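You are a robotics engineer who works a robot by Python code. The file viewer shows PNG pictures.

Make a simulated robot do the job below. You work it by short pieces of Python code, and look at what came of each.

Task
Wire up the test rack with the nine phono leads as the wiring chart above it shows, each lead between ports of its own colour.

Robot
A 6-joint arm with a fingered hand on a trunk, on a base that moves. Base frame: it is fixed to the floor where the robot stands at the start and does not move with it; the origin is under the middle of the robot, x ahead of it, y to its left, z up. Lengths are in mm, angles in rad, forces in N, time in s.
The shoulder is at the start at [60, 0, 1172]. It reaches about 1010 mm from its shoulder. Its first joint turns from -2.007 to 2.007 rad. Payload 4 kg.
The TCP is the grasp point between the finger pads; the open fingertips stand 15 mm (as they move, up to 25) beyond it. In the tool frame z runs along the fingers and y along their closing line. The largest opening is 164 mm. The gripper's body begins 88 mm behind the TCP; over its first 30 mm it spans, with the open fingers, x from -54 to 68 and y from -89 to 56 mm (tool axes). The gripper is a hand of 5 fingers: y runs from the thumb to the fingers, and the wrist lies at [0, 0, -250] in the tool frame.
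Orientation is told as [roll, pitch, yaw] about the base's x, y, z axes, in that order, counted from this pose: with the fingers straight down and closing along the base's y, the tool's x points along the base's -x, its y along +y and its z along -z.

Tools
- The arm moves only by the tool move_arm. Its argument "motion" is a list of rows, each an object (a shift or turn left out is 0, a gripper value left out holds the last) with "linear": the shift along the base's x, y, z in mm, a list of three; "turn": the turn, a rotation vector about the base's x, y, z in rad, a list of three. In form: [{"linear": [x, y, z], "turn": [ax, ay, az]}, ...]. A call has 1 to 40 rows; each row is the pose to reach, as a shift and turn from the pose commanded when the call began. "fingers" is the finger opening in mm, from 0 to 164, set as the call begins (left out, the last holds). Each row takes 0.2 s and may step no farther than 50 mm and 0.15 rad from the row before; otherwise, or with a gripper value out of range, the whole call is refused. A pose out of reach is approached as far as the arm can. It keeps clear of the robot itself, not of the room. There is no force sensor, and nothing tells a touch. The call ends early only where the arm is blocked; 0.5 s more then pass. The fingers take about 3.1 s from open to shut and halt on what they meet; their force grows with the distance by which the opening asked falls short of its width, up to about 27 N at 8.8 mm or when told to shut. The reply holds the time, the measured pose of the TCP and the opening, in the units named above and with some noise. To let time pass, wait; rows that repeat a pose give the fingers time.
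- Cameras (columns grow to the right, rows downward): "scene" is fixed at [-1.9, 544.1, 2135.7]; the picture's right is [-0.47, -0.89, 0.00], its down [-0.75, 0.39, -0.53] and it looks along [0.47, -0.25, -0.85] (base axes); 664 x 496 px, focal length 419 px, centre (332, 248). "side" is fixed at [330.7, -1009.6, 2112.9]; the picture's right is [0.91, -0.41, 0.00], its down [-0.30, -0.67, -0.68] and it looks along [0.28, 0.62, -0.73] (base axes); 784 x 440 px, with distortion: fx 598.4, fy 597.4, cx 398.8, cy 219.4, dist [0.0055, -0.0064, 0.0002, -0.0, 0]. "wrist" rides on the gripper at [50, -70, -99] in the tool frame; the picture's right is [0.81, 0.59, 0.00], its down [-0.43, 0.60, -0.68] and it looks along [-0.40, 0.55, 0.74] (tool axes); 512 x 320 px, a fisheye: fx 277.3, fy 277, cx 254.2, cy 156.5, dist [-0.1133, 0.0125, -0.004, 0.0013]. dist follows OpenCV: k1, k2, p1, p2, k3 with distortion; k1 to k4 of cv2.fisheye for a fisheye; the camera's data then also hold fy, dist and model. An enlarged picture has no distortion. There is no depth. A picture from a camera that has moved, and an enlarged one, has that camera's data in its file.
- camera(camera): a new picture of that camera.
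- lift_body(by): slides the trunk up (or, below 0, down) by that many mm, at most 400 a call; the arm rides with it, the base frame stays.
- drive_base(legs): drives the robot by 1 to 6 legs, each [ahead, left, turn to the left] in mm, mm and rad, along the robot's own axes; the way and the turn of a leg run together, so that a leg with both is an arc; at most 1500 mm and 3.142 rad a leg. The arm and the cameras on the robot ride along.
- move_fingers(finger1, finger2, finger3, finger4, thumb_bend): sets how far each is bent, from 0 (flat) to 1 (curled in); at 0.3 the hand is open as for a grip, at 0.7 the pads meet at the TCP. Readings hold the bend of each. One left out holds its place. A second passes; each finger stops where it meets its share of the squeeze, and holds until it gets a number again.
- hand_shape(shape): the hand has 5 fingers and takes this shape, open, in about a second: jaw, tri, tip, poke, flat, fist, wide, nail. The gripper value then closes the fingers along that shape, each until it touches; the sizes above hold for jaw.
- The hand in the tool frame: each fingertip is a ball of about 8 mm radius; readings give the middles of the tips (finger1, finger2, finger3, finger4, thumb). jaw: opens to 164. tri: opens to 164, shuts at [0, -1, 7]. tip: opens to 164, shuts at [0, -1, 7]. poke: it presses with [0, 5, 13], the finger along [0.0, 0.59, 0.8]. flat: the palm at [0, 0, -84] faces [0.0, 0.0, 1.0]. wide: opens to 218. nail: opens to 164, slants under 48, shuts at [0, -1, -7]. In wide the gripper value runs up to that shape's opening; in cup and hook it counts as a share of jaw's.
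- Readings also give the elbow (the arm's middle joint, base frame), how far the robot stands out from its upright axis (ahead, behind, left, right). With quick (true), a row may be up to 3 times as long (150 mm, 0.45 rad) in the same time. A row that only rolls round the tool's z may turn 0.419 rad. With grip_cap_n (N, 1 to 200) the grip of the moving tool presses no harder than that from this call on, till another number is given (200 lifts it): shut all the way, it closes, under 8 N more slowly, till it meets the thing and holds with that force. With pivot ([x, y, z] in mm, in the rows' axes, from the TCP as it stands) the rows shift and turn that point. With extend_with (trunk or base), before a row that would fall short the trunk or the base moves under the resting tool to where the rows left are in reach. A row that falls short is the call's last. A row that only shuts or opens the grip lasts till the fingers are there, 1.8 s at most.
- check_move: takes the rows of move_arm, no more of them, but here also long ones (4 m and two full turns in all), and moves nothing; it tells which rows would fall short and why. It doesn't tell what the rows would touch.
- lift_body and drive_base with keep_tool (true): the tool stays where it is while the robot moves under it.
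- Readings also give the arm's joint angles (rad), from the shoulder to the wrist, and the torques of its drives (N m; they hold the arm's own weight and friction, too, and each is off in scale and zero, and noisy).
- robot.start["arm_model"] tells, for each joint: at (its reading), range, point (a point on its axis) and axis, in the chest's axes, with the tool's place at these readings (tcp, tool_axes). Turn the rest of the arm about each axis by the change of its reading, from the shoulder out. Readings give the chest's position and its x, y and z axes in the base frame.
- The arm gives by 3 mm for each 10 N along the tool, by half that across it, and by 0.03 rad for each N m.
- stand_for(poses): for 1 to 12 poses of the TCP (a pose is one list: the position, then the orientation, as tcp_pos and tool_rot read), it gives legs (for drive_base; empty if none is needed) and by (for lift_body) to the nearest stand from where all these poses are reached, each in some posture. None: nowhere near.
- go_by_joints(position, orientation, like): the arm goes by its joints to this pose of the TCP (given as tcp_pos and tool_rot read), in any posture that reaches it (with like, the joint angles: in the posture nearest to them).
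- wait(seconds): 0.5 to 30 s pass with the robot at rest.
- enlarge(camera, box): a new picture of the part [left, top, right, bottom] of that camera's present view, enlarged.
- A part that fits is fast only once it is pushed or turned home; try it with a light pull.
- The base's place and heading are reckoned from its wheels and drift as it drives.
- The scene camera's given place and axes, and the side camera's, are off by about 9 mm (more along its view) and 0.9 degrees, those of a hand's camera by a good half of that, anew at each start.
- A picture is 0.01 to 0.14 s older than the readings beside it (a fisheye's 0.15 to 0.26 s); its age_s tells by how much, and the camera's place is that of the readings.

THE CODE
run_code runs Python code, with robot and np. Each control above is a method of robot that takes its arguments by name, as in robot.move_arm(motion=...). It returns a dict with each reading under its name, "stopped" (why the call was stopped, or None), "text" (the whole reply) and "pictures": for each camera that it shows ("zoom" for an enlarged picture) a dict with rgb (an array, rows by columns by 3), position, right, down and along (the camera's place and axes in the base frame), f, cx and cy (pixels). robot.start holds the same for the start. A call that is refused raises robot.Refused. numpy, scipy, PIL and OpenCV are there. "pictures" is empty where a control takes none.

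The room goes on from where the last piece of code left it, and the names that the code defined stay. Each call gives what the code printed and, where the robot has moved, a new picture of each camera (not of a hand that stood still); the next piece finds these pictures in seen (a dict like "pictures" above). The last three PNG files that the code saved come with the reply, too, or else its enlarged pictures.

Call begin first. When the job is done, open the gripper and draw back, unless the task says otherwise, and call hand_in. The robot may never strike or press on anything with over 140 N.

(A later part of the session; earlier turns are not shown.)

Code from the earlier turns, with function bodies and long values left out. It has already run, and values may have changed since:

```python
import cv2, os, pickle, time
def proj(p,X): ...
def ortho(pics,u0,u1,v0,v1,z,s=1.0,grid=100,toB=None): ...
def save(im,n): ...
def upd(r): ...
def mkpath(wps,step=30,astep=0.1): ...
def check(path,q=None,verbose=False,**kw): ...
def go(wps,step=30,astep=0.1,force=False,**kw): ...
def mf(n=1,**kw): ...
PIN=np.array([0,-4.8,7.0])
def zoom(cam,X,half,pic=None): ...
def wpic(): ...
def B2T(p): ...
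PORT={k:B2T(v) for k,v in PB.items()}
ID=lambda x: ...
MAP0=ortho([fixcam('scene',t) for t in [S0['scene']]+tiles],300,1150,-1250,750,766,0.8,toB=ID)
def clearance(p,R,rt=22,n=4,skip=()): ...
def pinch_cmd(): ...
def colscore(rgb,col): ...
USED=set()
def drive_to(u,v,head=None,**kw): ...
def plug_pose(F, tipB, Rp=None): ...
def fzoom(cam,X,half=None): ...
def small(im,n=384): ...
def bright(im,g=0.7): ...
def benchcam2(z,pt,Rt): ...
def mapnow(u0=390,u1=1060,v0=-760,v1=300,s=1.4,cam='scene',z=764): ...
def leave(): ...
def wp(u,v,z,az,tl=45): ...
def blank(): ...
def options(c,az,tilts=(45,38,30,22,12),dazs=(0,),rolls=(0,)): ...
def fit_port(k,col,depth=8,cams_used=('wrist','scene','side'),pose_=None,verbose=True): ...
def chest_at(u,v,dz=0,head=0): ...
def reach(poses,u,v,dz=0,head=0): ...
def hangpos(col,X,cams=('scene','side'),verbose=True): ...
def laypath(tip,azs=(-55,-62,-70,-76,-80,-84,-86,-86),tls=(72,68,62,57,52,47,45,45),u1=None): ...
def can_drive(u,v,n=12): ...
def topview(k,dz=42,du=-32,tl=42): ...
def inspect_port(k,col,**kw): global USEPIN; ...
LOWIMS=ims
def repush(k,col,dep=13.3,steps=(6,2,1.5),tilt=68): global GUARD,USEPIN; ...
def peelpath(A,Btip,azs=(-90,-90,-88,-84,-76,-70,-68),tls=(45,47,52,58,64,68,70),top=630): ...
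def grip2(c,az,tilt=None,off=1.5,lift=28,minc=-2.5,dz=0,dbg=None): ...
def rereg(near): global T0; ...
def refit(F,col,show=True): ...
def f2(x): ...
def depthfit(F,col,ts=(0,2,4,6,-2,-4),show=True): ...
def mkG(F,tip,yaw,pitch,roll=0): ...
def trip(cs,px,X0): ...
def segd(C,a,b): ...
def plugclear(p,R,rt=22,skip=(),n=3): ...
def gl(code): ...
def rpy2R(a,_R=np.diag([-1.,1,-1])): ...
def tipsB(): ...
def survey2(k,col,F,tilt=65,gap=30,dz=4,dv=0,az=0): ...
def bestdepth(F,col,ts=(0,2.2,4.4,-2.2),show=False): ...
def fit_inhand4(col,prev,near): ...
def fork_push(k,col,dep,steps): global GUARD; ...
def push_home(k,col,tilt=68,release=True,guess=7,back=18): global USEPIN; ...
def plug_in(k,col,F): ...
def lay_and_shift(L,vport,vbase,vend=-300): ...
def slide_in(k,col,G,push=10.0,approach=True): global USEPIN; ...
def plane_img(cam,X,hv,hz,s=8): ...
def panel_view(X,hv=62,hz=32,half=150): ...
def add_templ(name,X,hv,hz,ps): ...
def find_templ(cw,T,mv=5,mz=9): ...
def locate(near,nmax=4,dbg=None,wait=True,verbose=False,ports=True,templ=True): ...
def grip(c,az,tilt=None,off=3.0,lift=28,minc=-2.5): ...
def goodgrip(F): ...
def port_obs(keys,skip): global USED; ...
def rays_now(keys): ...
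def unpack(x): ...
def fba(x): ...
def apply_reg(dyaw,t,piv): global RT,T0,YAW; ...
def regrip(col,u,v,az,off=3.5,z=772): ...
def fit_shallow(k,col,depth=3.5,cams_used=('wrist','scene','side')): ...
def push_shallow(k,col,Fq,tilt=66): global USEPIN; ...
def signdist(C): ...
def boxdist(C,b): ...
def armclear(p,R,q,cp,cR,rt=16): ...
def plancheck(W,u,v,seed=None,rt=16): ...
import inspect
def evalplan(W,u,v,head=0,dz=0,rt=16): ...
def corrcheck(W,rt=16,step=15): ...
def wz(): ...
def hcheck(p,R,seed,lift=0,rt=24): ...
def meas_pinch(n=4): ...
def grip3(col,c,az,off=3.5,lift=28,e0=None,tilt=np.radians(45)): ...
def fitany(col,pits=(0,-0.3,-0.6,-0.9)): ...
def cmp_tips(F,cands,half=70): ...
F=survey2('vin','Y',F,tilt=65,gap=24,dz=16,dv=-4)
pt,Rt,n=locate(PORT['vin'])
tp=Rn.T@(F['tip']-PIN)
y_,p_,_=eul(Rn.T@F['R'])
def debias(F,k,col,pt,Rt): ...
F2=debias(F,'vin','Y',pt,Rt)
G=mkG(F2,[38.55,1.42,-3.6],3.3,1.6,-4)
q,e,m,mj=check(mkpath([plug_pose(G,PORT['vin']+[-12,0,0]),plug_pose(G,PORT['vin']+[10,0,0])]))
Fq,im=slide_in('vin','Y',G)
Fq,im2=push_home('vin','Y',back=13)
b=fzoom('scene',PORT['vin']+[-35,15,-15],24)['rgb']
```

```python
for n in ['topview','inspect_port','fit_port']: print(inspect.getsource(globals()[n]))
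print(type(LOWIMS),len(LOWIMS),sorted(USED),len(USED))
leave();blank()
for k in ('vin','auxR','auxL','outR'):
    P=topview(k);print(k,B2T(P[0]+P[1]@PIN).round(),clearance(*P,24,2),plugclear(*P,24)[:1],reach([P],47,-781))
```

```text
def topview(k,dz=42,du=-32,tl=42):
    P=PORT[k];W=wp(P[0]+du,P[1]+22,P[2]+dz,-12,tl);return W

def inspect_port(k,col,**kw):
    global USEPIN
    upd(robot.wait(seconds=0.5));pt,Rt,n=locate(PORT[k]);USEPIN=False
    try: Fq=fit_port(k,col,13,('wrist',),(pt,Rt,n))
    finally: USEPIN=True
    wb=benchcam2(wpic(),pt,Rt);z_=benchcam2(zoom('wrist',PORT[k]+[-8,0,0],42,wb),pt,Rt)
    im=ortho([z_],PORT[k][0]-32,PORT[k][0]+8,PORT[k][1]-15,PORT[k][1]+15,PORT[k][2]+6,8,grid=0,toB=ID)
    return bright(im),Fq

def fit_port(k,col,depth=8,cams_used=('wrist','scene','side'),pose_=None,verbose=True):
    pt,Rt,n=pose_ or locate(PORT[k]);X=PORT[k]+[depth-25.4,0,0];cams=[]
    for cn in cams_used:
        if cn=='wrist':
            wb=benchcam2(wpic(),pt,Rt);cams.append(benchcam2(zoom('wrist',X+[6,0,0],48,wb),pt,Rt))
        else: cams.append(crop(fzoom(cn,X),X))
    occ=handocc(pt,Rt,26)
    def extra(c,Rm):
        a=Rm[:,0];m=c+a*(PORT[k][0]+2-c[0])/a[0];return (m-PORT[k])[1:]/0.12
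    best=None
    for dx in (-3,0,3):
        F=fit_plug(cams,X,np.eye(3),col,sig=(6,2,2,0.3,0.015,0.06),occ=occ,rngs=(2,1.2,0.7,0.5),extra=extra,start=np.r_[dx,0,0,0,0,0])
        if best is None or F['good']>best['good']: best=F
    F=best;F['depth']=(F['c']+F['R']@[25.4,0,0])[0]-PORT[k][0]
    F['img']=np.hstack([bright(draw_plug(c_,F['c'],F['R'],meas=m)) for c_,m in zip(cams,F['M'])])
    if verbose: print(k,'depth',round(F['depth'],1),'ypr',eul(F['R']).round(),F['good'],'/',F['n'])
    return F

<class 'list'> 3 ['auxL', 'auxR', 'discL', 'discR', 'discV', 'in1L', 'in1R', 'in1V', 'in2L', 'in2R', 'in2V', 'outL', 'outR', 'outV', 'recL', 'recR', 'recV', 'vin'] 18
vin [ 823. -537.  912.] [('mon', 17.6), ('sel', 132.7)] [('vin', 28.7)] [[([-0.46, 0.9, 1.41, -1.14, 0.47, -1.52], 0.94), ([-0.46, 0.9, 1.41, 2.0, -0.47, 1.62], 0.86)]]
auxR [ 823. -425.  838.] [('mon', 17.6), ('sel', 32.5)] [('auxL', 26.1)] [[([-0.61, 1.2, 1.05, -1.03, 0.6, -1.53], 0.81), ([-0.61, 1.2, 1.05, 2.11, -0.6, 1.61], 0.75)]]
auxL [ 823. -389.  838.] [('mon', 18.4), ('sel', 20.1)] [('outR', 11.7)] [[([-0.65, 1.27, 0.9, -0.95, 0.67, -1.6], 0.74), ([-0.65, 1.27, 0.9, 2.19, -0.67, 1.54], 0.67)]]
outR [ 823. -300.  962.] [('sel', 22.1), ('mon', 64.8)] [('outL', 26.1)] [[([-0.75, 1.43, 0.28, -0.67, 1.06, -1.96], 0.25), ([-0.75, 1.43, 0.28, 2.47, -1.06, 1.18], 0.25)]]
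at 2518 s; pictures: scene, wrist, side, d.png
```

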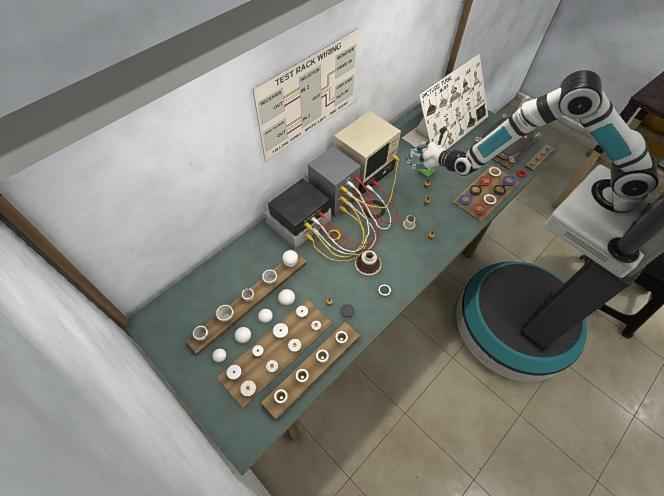

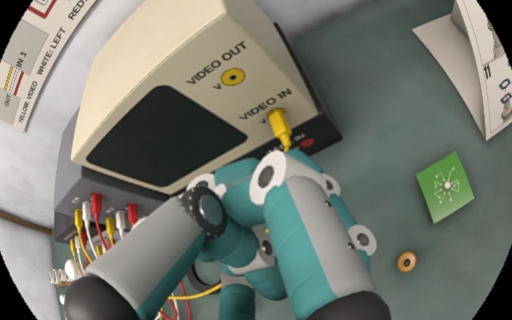

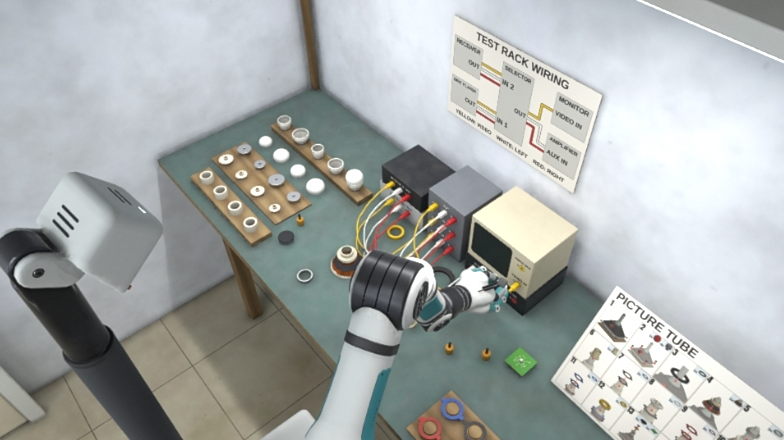

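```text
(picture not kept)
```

```python
go([topview('vin')],step=15)
imv,Fv=inspect_port('vin','Y')
pt,Rt,n=locate(PORT['vin']);wb=benchcam2(wpic(),pt,Rt)
ims=[]
for k in ('vin','auxR','auxL'):
    z_=benchcam2(zoom('wrist',PORT[k]+[-10,0,0],42,wb),pt,Rt);ims.append(small(bright(z_['rgb']),400))
save(np.hstack(ims),'a.png');print([np.shape(x) for x in LOWIMS])
save(np.hstack([imv]+[x for x in LOWIMS if np.shape(x)[0]==imv.shape[0]]),'d.png')
```

```text
vin depth 15.0 ypr [  1.  -0. -11.] 43 / 55
[(320, 240, 3), (320, 240, 3), (320, 240, 3)]
at 2521 s; pictures: scene, wrist, side, a.png, d.png
```

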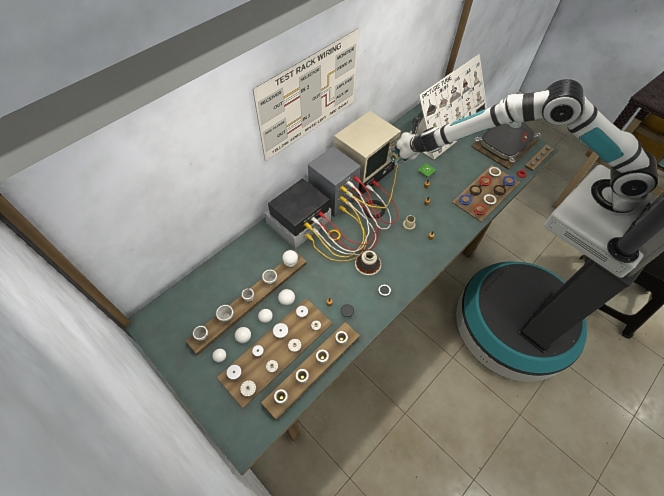

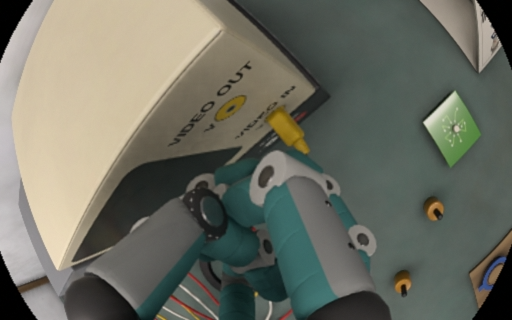

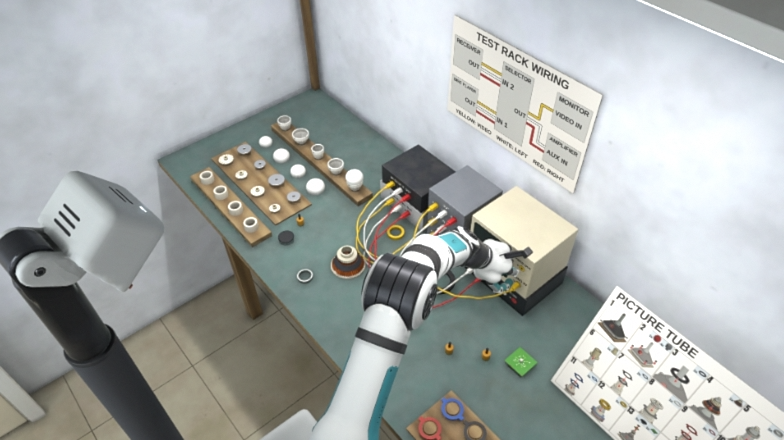

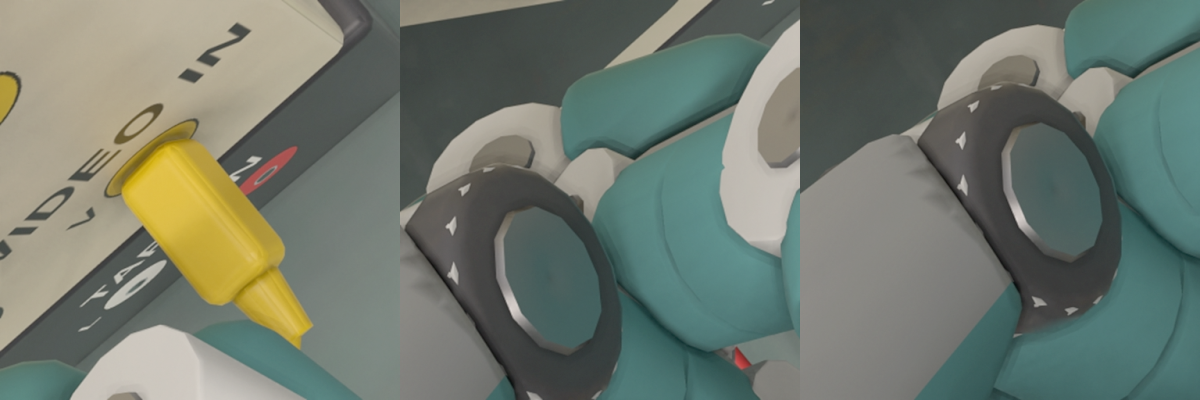

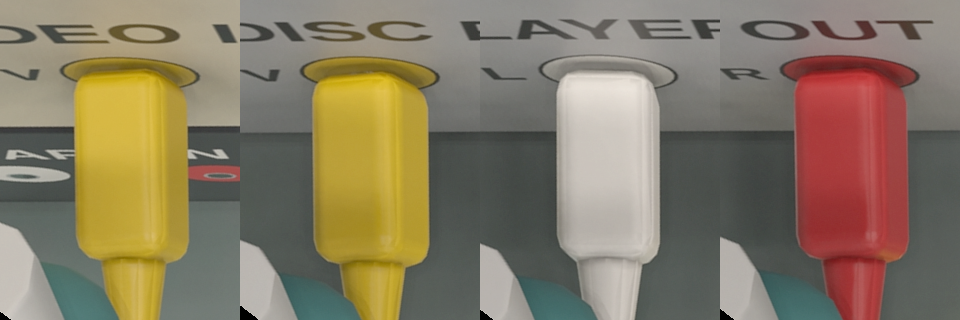

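```python
P=wp(822,-412,905,-12,42);W=[wp(805,-500,935,-12,44),P]
print(clearance(*P,26,2),plugclear(*P,26)[:2]);corrcheck(W,26)
go(W,step=15);res=[]
for k,col in (('auxL','W'),('auxR','R')): res.append(inspect_port(k,col)[0])
go([wp(790,-412,1000,-12,45)],step=20)
r_=can_drive(80,-560);print(r_);assert r_[1]>0.05
drive_to(80,-560,keep_tool=True)
go([wp(790,-310,1000,-12,45)],step=20);upd(robot.wait(seconds=0.5));print(rereg(PORT['outR']))
for k,col in (('outR','R'),('outL','W'),('outV','Y')):
    P=topview(k,dz=48);assert plugclear(*P,26)[0][1]>10 and clearance(*P,26)[0][1]>8
    go([P],step=15);res.append(inspect_port(k,col)[0])
save(np.hstack(res),'d.png')
```

```text
[('mon', 18.5), ('sel', 26.7)] [('outR', 47.8), ('in2R', 66.8)]
{'sign': 99, 'mon': 18.5, 'wall': 99} ('sel', 26.7) 0.75 [-0.64  1.09  1.08 -0.94  0.66 -1.64]
auxL depth 13.2 ypr [  0.   0. -17.] 33 / 34
auxR depth 13.8 ypr [ 1. -0.  1.] 65 / 65
(array([-0.38,  0.52,  0.  ,  1.86, -1.42,  0.4 , -1.31]), 0.71, 0.0)
base [  77.51 -565.28    1.11] -0.021
(array([ 0.89, -1.76, -0.35]), 3)
outR depth 14.9 ypr [ 0. -0. -2.] 34 / 44
outL depth 13.3 ypr [-0.  0. -4.] 35 / 35
outV depth 13.5 ypr [ 0.  0. -0.] 38 / 39
at 2541 s; pictures: scene, wrist, side, d.png
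```

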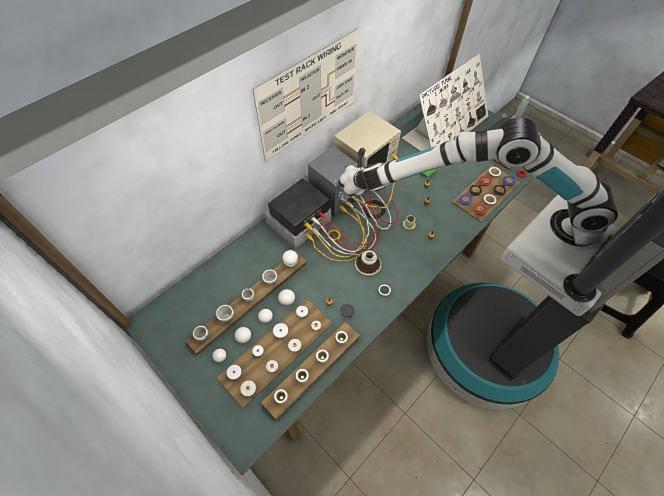

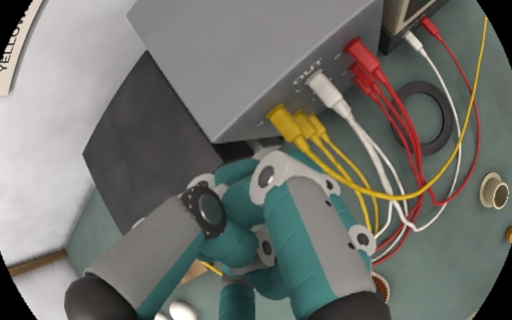

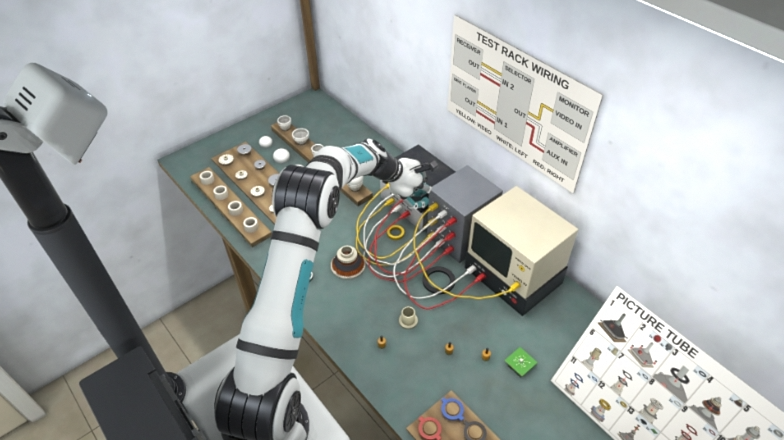

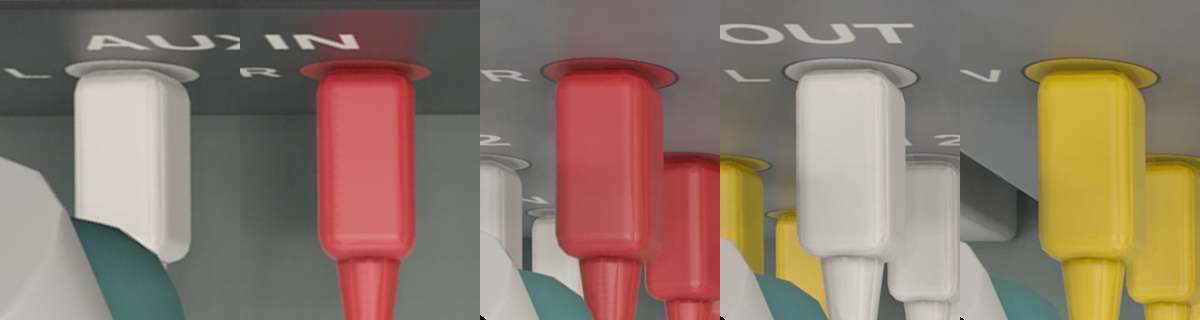

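```python
P=wp(818,-110,985,-12,44);print(clearance(*P,26,2),plugclear(*P,26)[:1]);corrcheck([P],26)
go([wp(812,-225,990,-12,44),P],step=20);upd(robot.wait(seconds=0.6))
pt,Rt,n=locate(PORT['in2V']);wb=benchcam2(wpic(),pt,Rt);print(n)
z1=benchcam2(zoom('wrist',PORT['in1L']+[-15,0,20],45,wb),pt,Rt)
a=bright(z1['rgb'])
def strip(keys,wb):
    out=[]
    for k in keys:
        z_=benchcam2(zoom('wrist',PORT[k]+[-10,0,0],42,wb),pt,Rt)
        im=bright(ortho([z_],PORT[k][0]-32,PORT[k][0]+8,PORT[k][1]-15,PORT[k][1]+15,PORT[k][2]+6,8,grid=0,toB=ID)).copy();cv2.putText(im,k,(4,16),0,0.55,(0,255,0),1);out.append(im)
    return np.hstack(out)
save(a,'a.png');save(strip(['in1V','in1L','in1R','in2V','in2L','in2R'],wb),'d.png')
```

```text
[('disc', 86.3), ('sel', 93.3)] [('recL', 101.5)]
{'sign': 99, 'mon': 99, 'wall': 99} ('sel', 28.4) 0.56 [-0.78  1.04  0.96 -0.86  0.85 -1.68]
1
at 2544 s; pictures: scene, wrist, side, a.png, d.png
```

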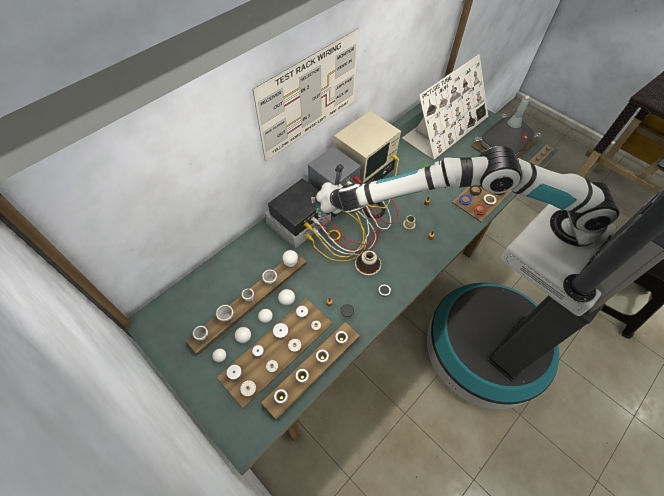

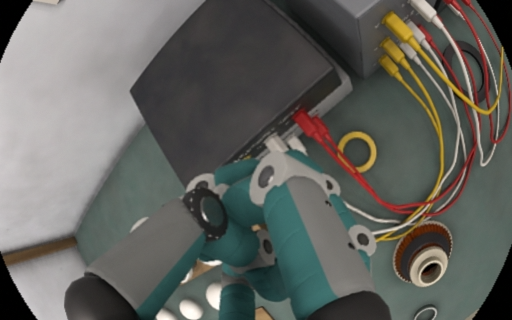

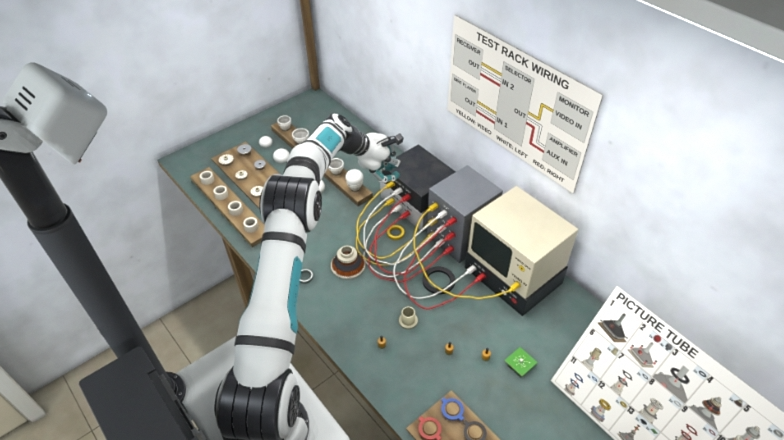

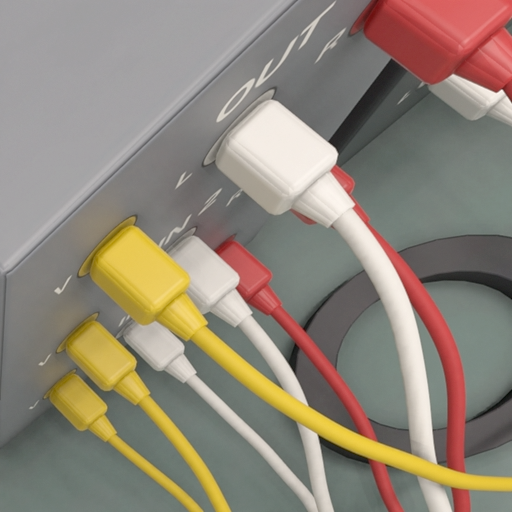

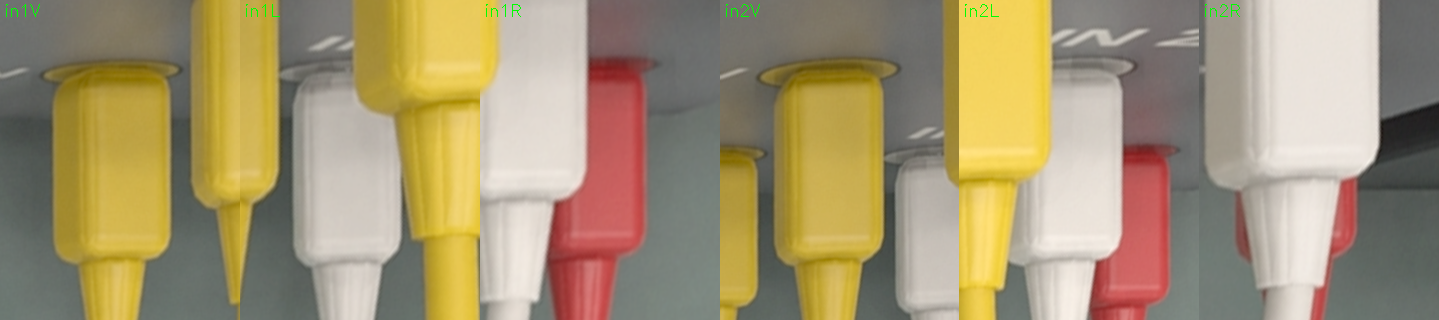

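```python
P=wp(800,-20,985,-12,46);corrcheck([P],26);go([P],step=20);upd(robot.wait(seconds=0.6))
pt,Rt,n=locate(PORT['recL']);wb=benchcam2(wpic(),pt,Rt);print(n)
save(strip(['recV','recL','recR','discV','discL','discR'],wb),'d.png')
W=[wp(740,-120,1080,-12,46),wp(620,-420,1130,-15,42)];corrcheck(W,26);go(W,step=30)
drive_to(-160,-560)
mf(finger2=0.45,finger3=0.45);mf(finger4=0.45);mf(finger1=0.45);mf(thumb_bend=0.3)
r=upd(robot.hand_shape(shape='jaw'));print(r['text'][:600]);print(pinch_cmd())
```

```text
{'sign': 99, 'mon': 99, 'wall': 99} ('disc', 87.3) 0.31 [-0.89  1.36  0.38 -0.79  1.1  -1.8 ]
2
{'sign': 99, 'mon': 99, 'wall': 99} ('', 99) 0.25 [-0.53 -0.06  2.23 -0.93  0.62 -1.68]
base [-158.91 -558.3     0.83] -0.017
clock: 2559.1
tcp_pos: [500.3, -284.6, 1144.0]
tool_rot: [-0.734, -0.001, 1.619]
gripper_width: 92.2
shape: jaw
bend: [0.48, 0.48, 0.48, 0.48, 0.47]
fingertips: [[50.6, -16.4, 7.5], [31.9, 44.4, 7.8], [-32.0, 43.5, 6.4], [-50.7, -16.0, 8.1], [1.0, -55.0, 7.3]]
joint angles: [-0.532, -0.059, 0.0, 2.229, -0.939, 0.62, -1.672]
joint torques: [-0.02, -10.8, 0.57, -10.1, -0.53, -0.08, -0.02]
elbow: [92.3, -558.2, 1526.6]
trunk travel left (down, up): [-700.0, 290.0]
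robot x, y, heading: [18.6, -588.2, 0.293]
stands out: [602.0, 335.0, 308.0, 308.0]
chest position: [22.2, -585.9, 1171.7]
chest axes:
[ 384.11 -413.74 1128.11]
at 2559 s; pictures: scene, wrist, side, d.png
```

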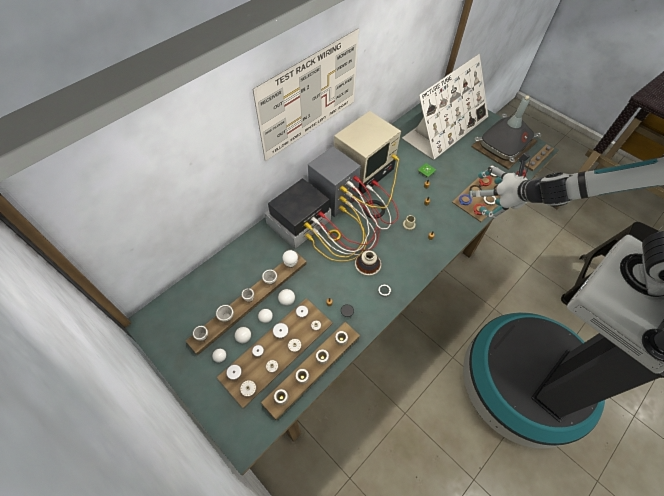

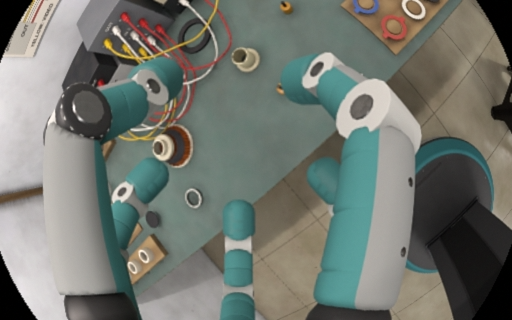

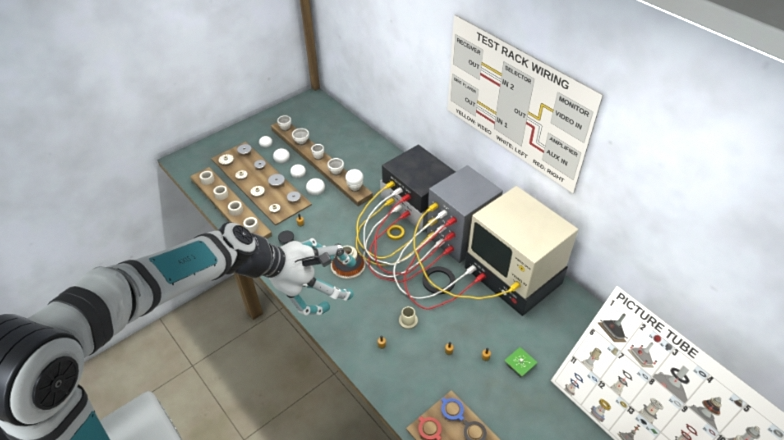

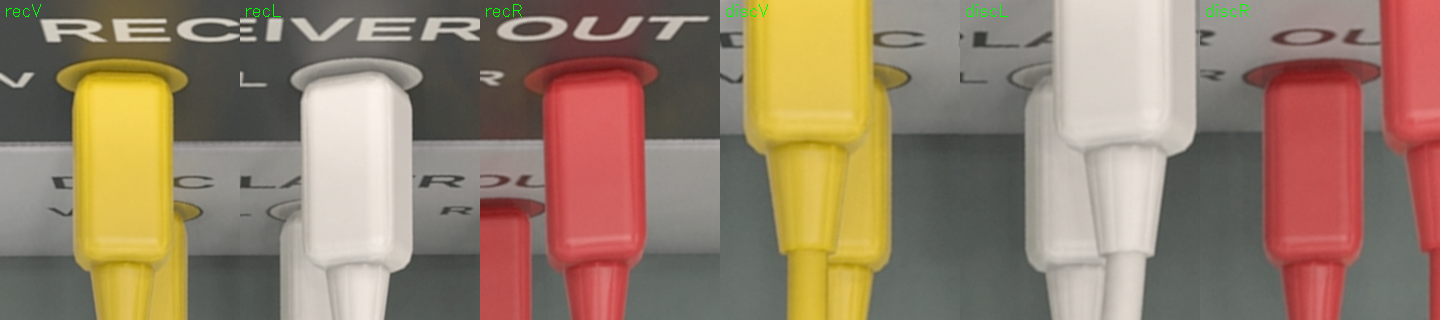

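```python
upd(robot.wait(seconds=5))
ch=robot.enlarge(camera='side',box=[440,10,640,200])['pictures']['zoom']['rgb']
rk=robot.enlarge(camera='side',box=[345,160,565,325])['pictures']['zoom']['rgb']
rk2=robot.enlarge(camera='scene',box=[275,135,425,275])['pictures']['zoom']['rgb']
save(np.hstack([small(ch,520),small(rk,520),small(rk2,520)]),'a.png')
M=mapnow();print(np.shape(M),np.shape(MAP0))
save(np.hstack([small(np.asarray(MAP0),620),small(np.asarray(M),620)]),'b.png')
n1=robot.camera(camera='scene')['pictures']['scene']['rgb'];n2=robot.camera(camera='side')['pictures']['side']['rgb']
def dif(a,b):
    a=cv2.GaussianBlur(a.astype(np.float32),(0,0),0.8);b=cv2.GaussianBlur(b.astype(np.float32),(0,0),0.8);b*=np.median(a)/np.median(b);return np.clip(np.abs(a-b)*3,0,255).astype(np.uint8)
save(np.hstack([small(dif(robot.start['pictures']['scene']['rgb'],n1),620),small(dif(robot.start['pictures']['side']['rgb'],n2),620)]),'d.png')
```

```text
(937, 1484, 3) (680, 1600, 3)
at 2565 s; pictures: scene, wrist, side, a.png, b.png, d.png
```

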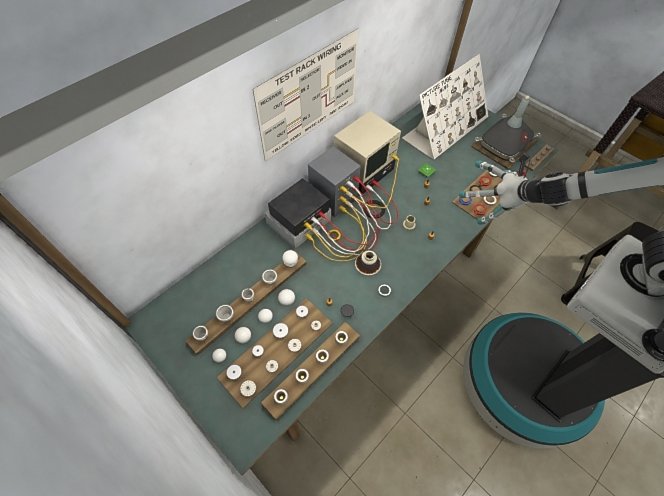

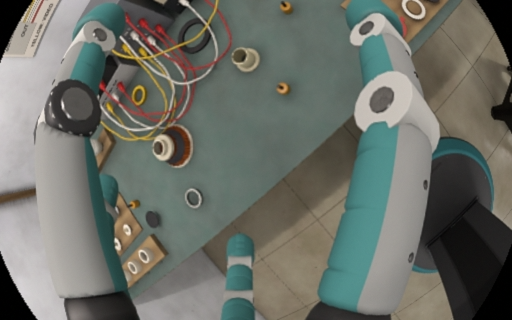

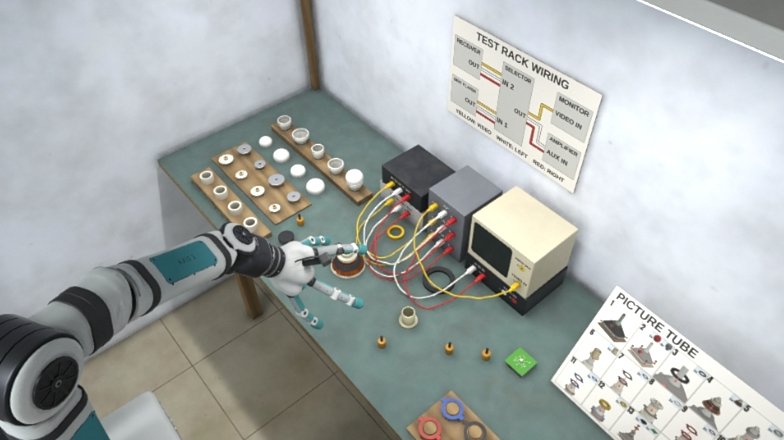

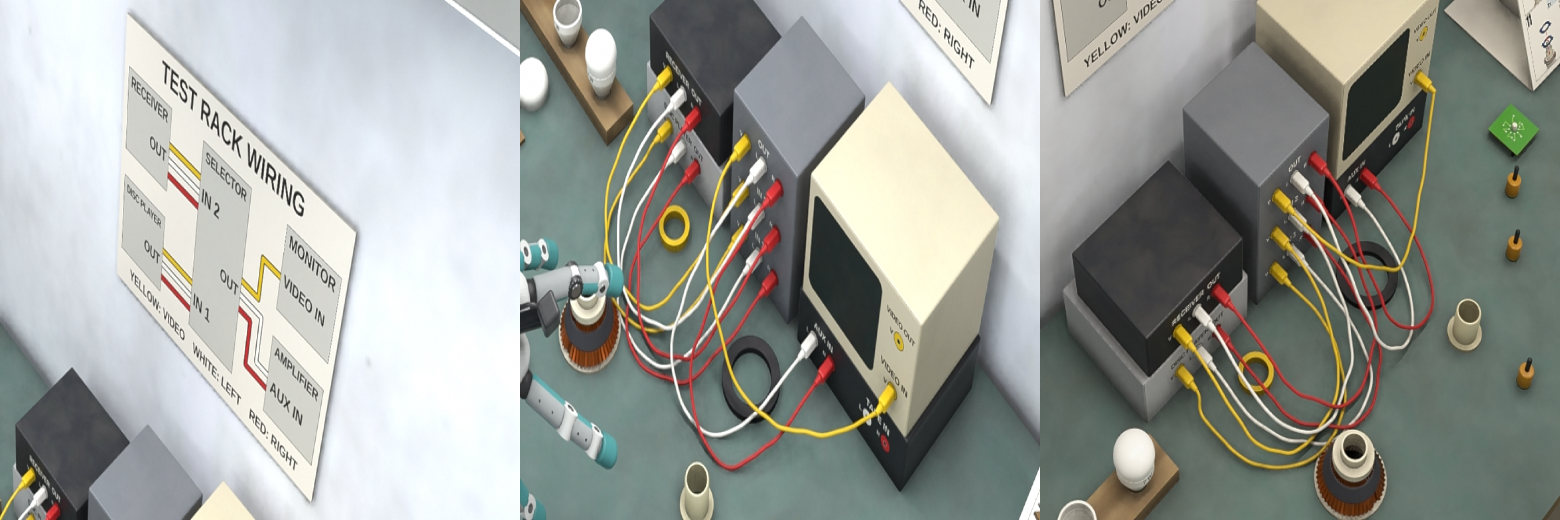

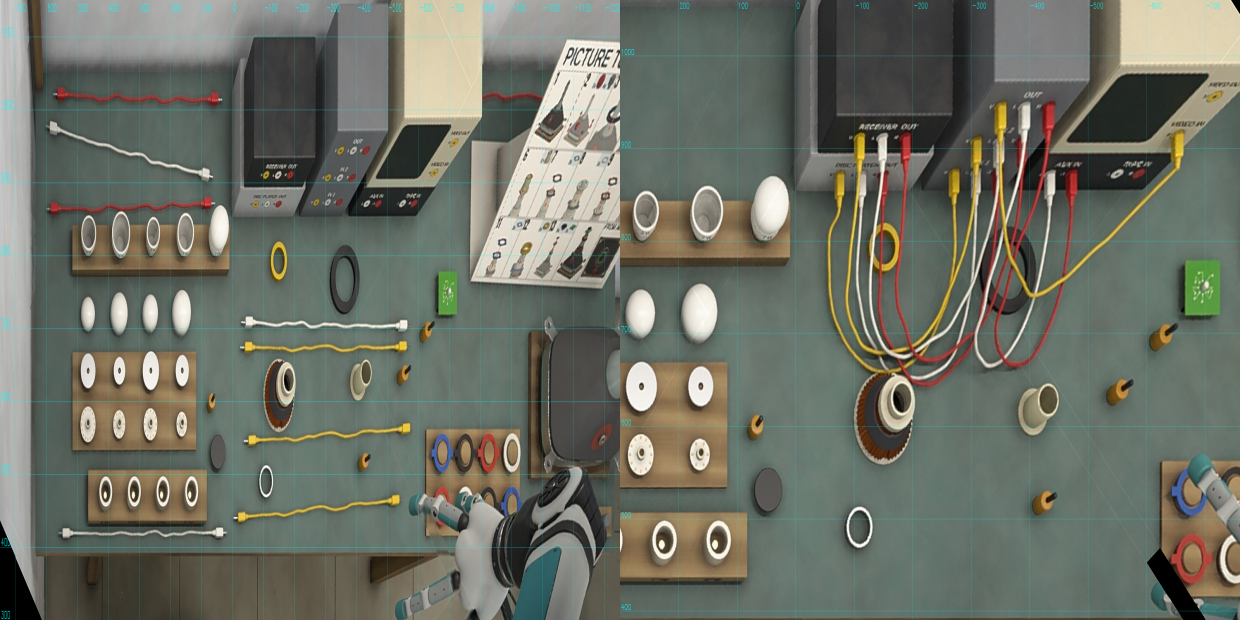

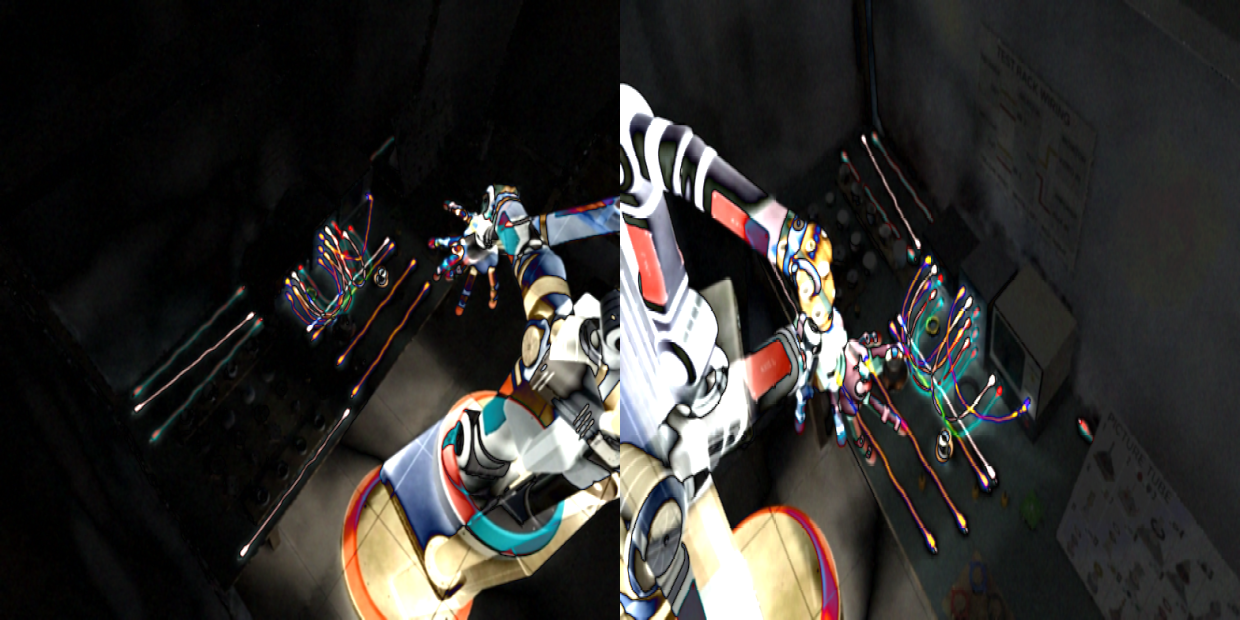

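Request:
hand_in()

```text
Handed in.
```

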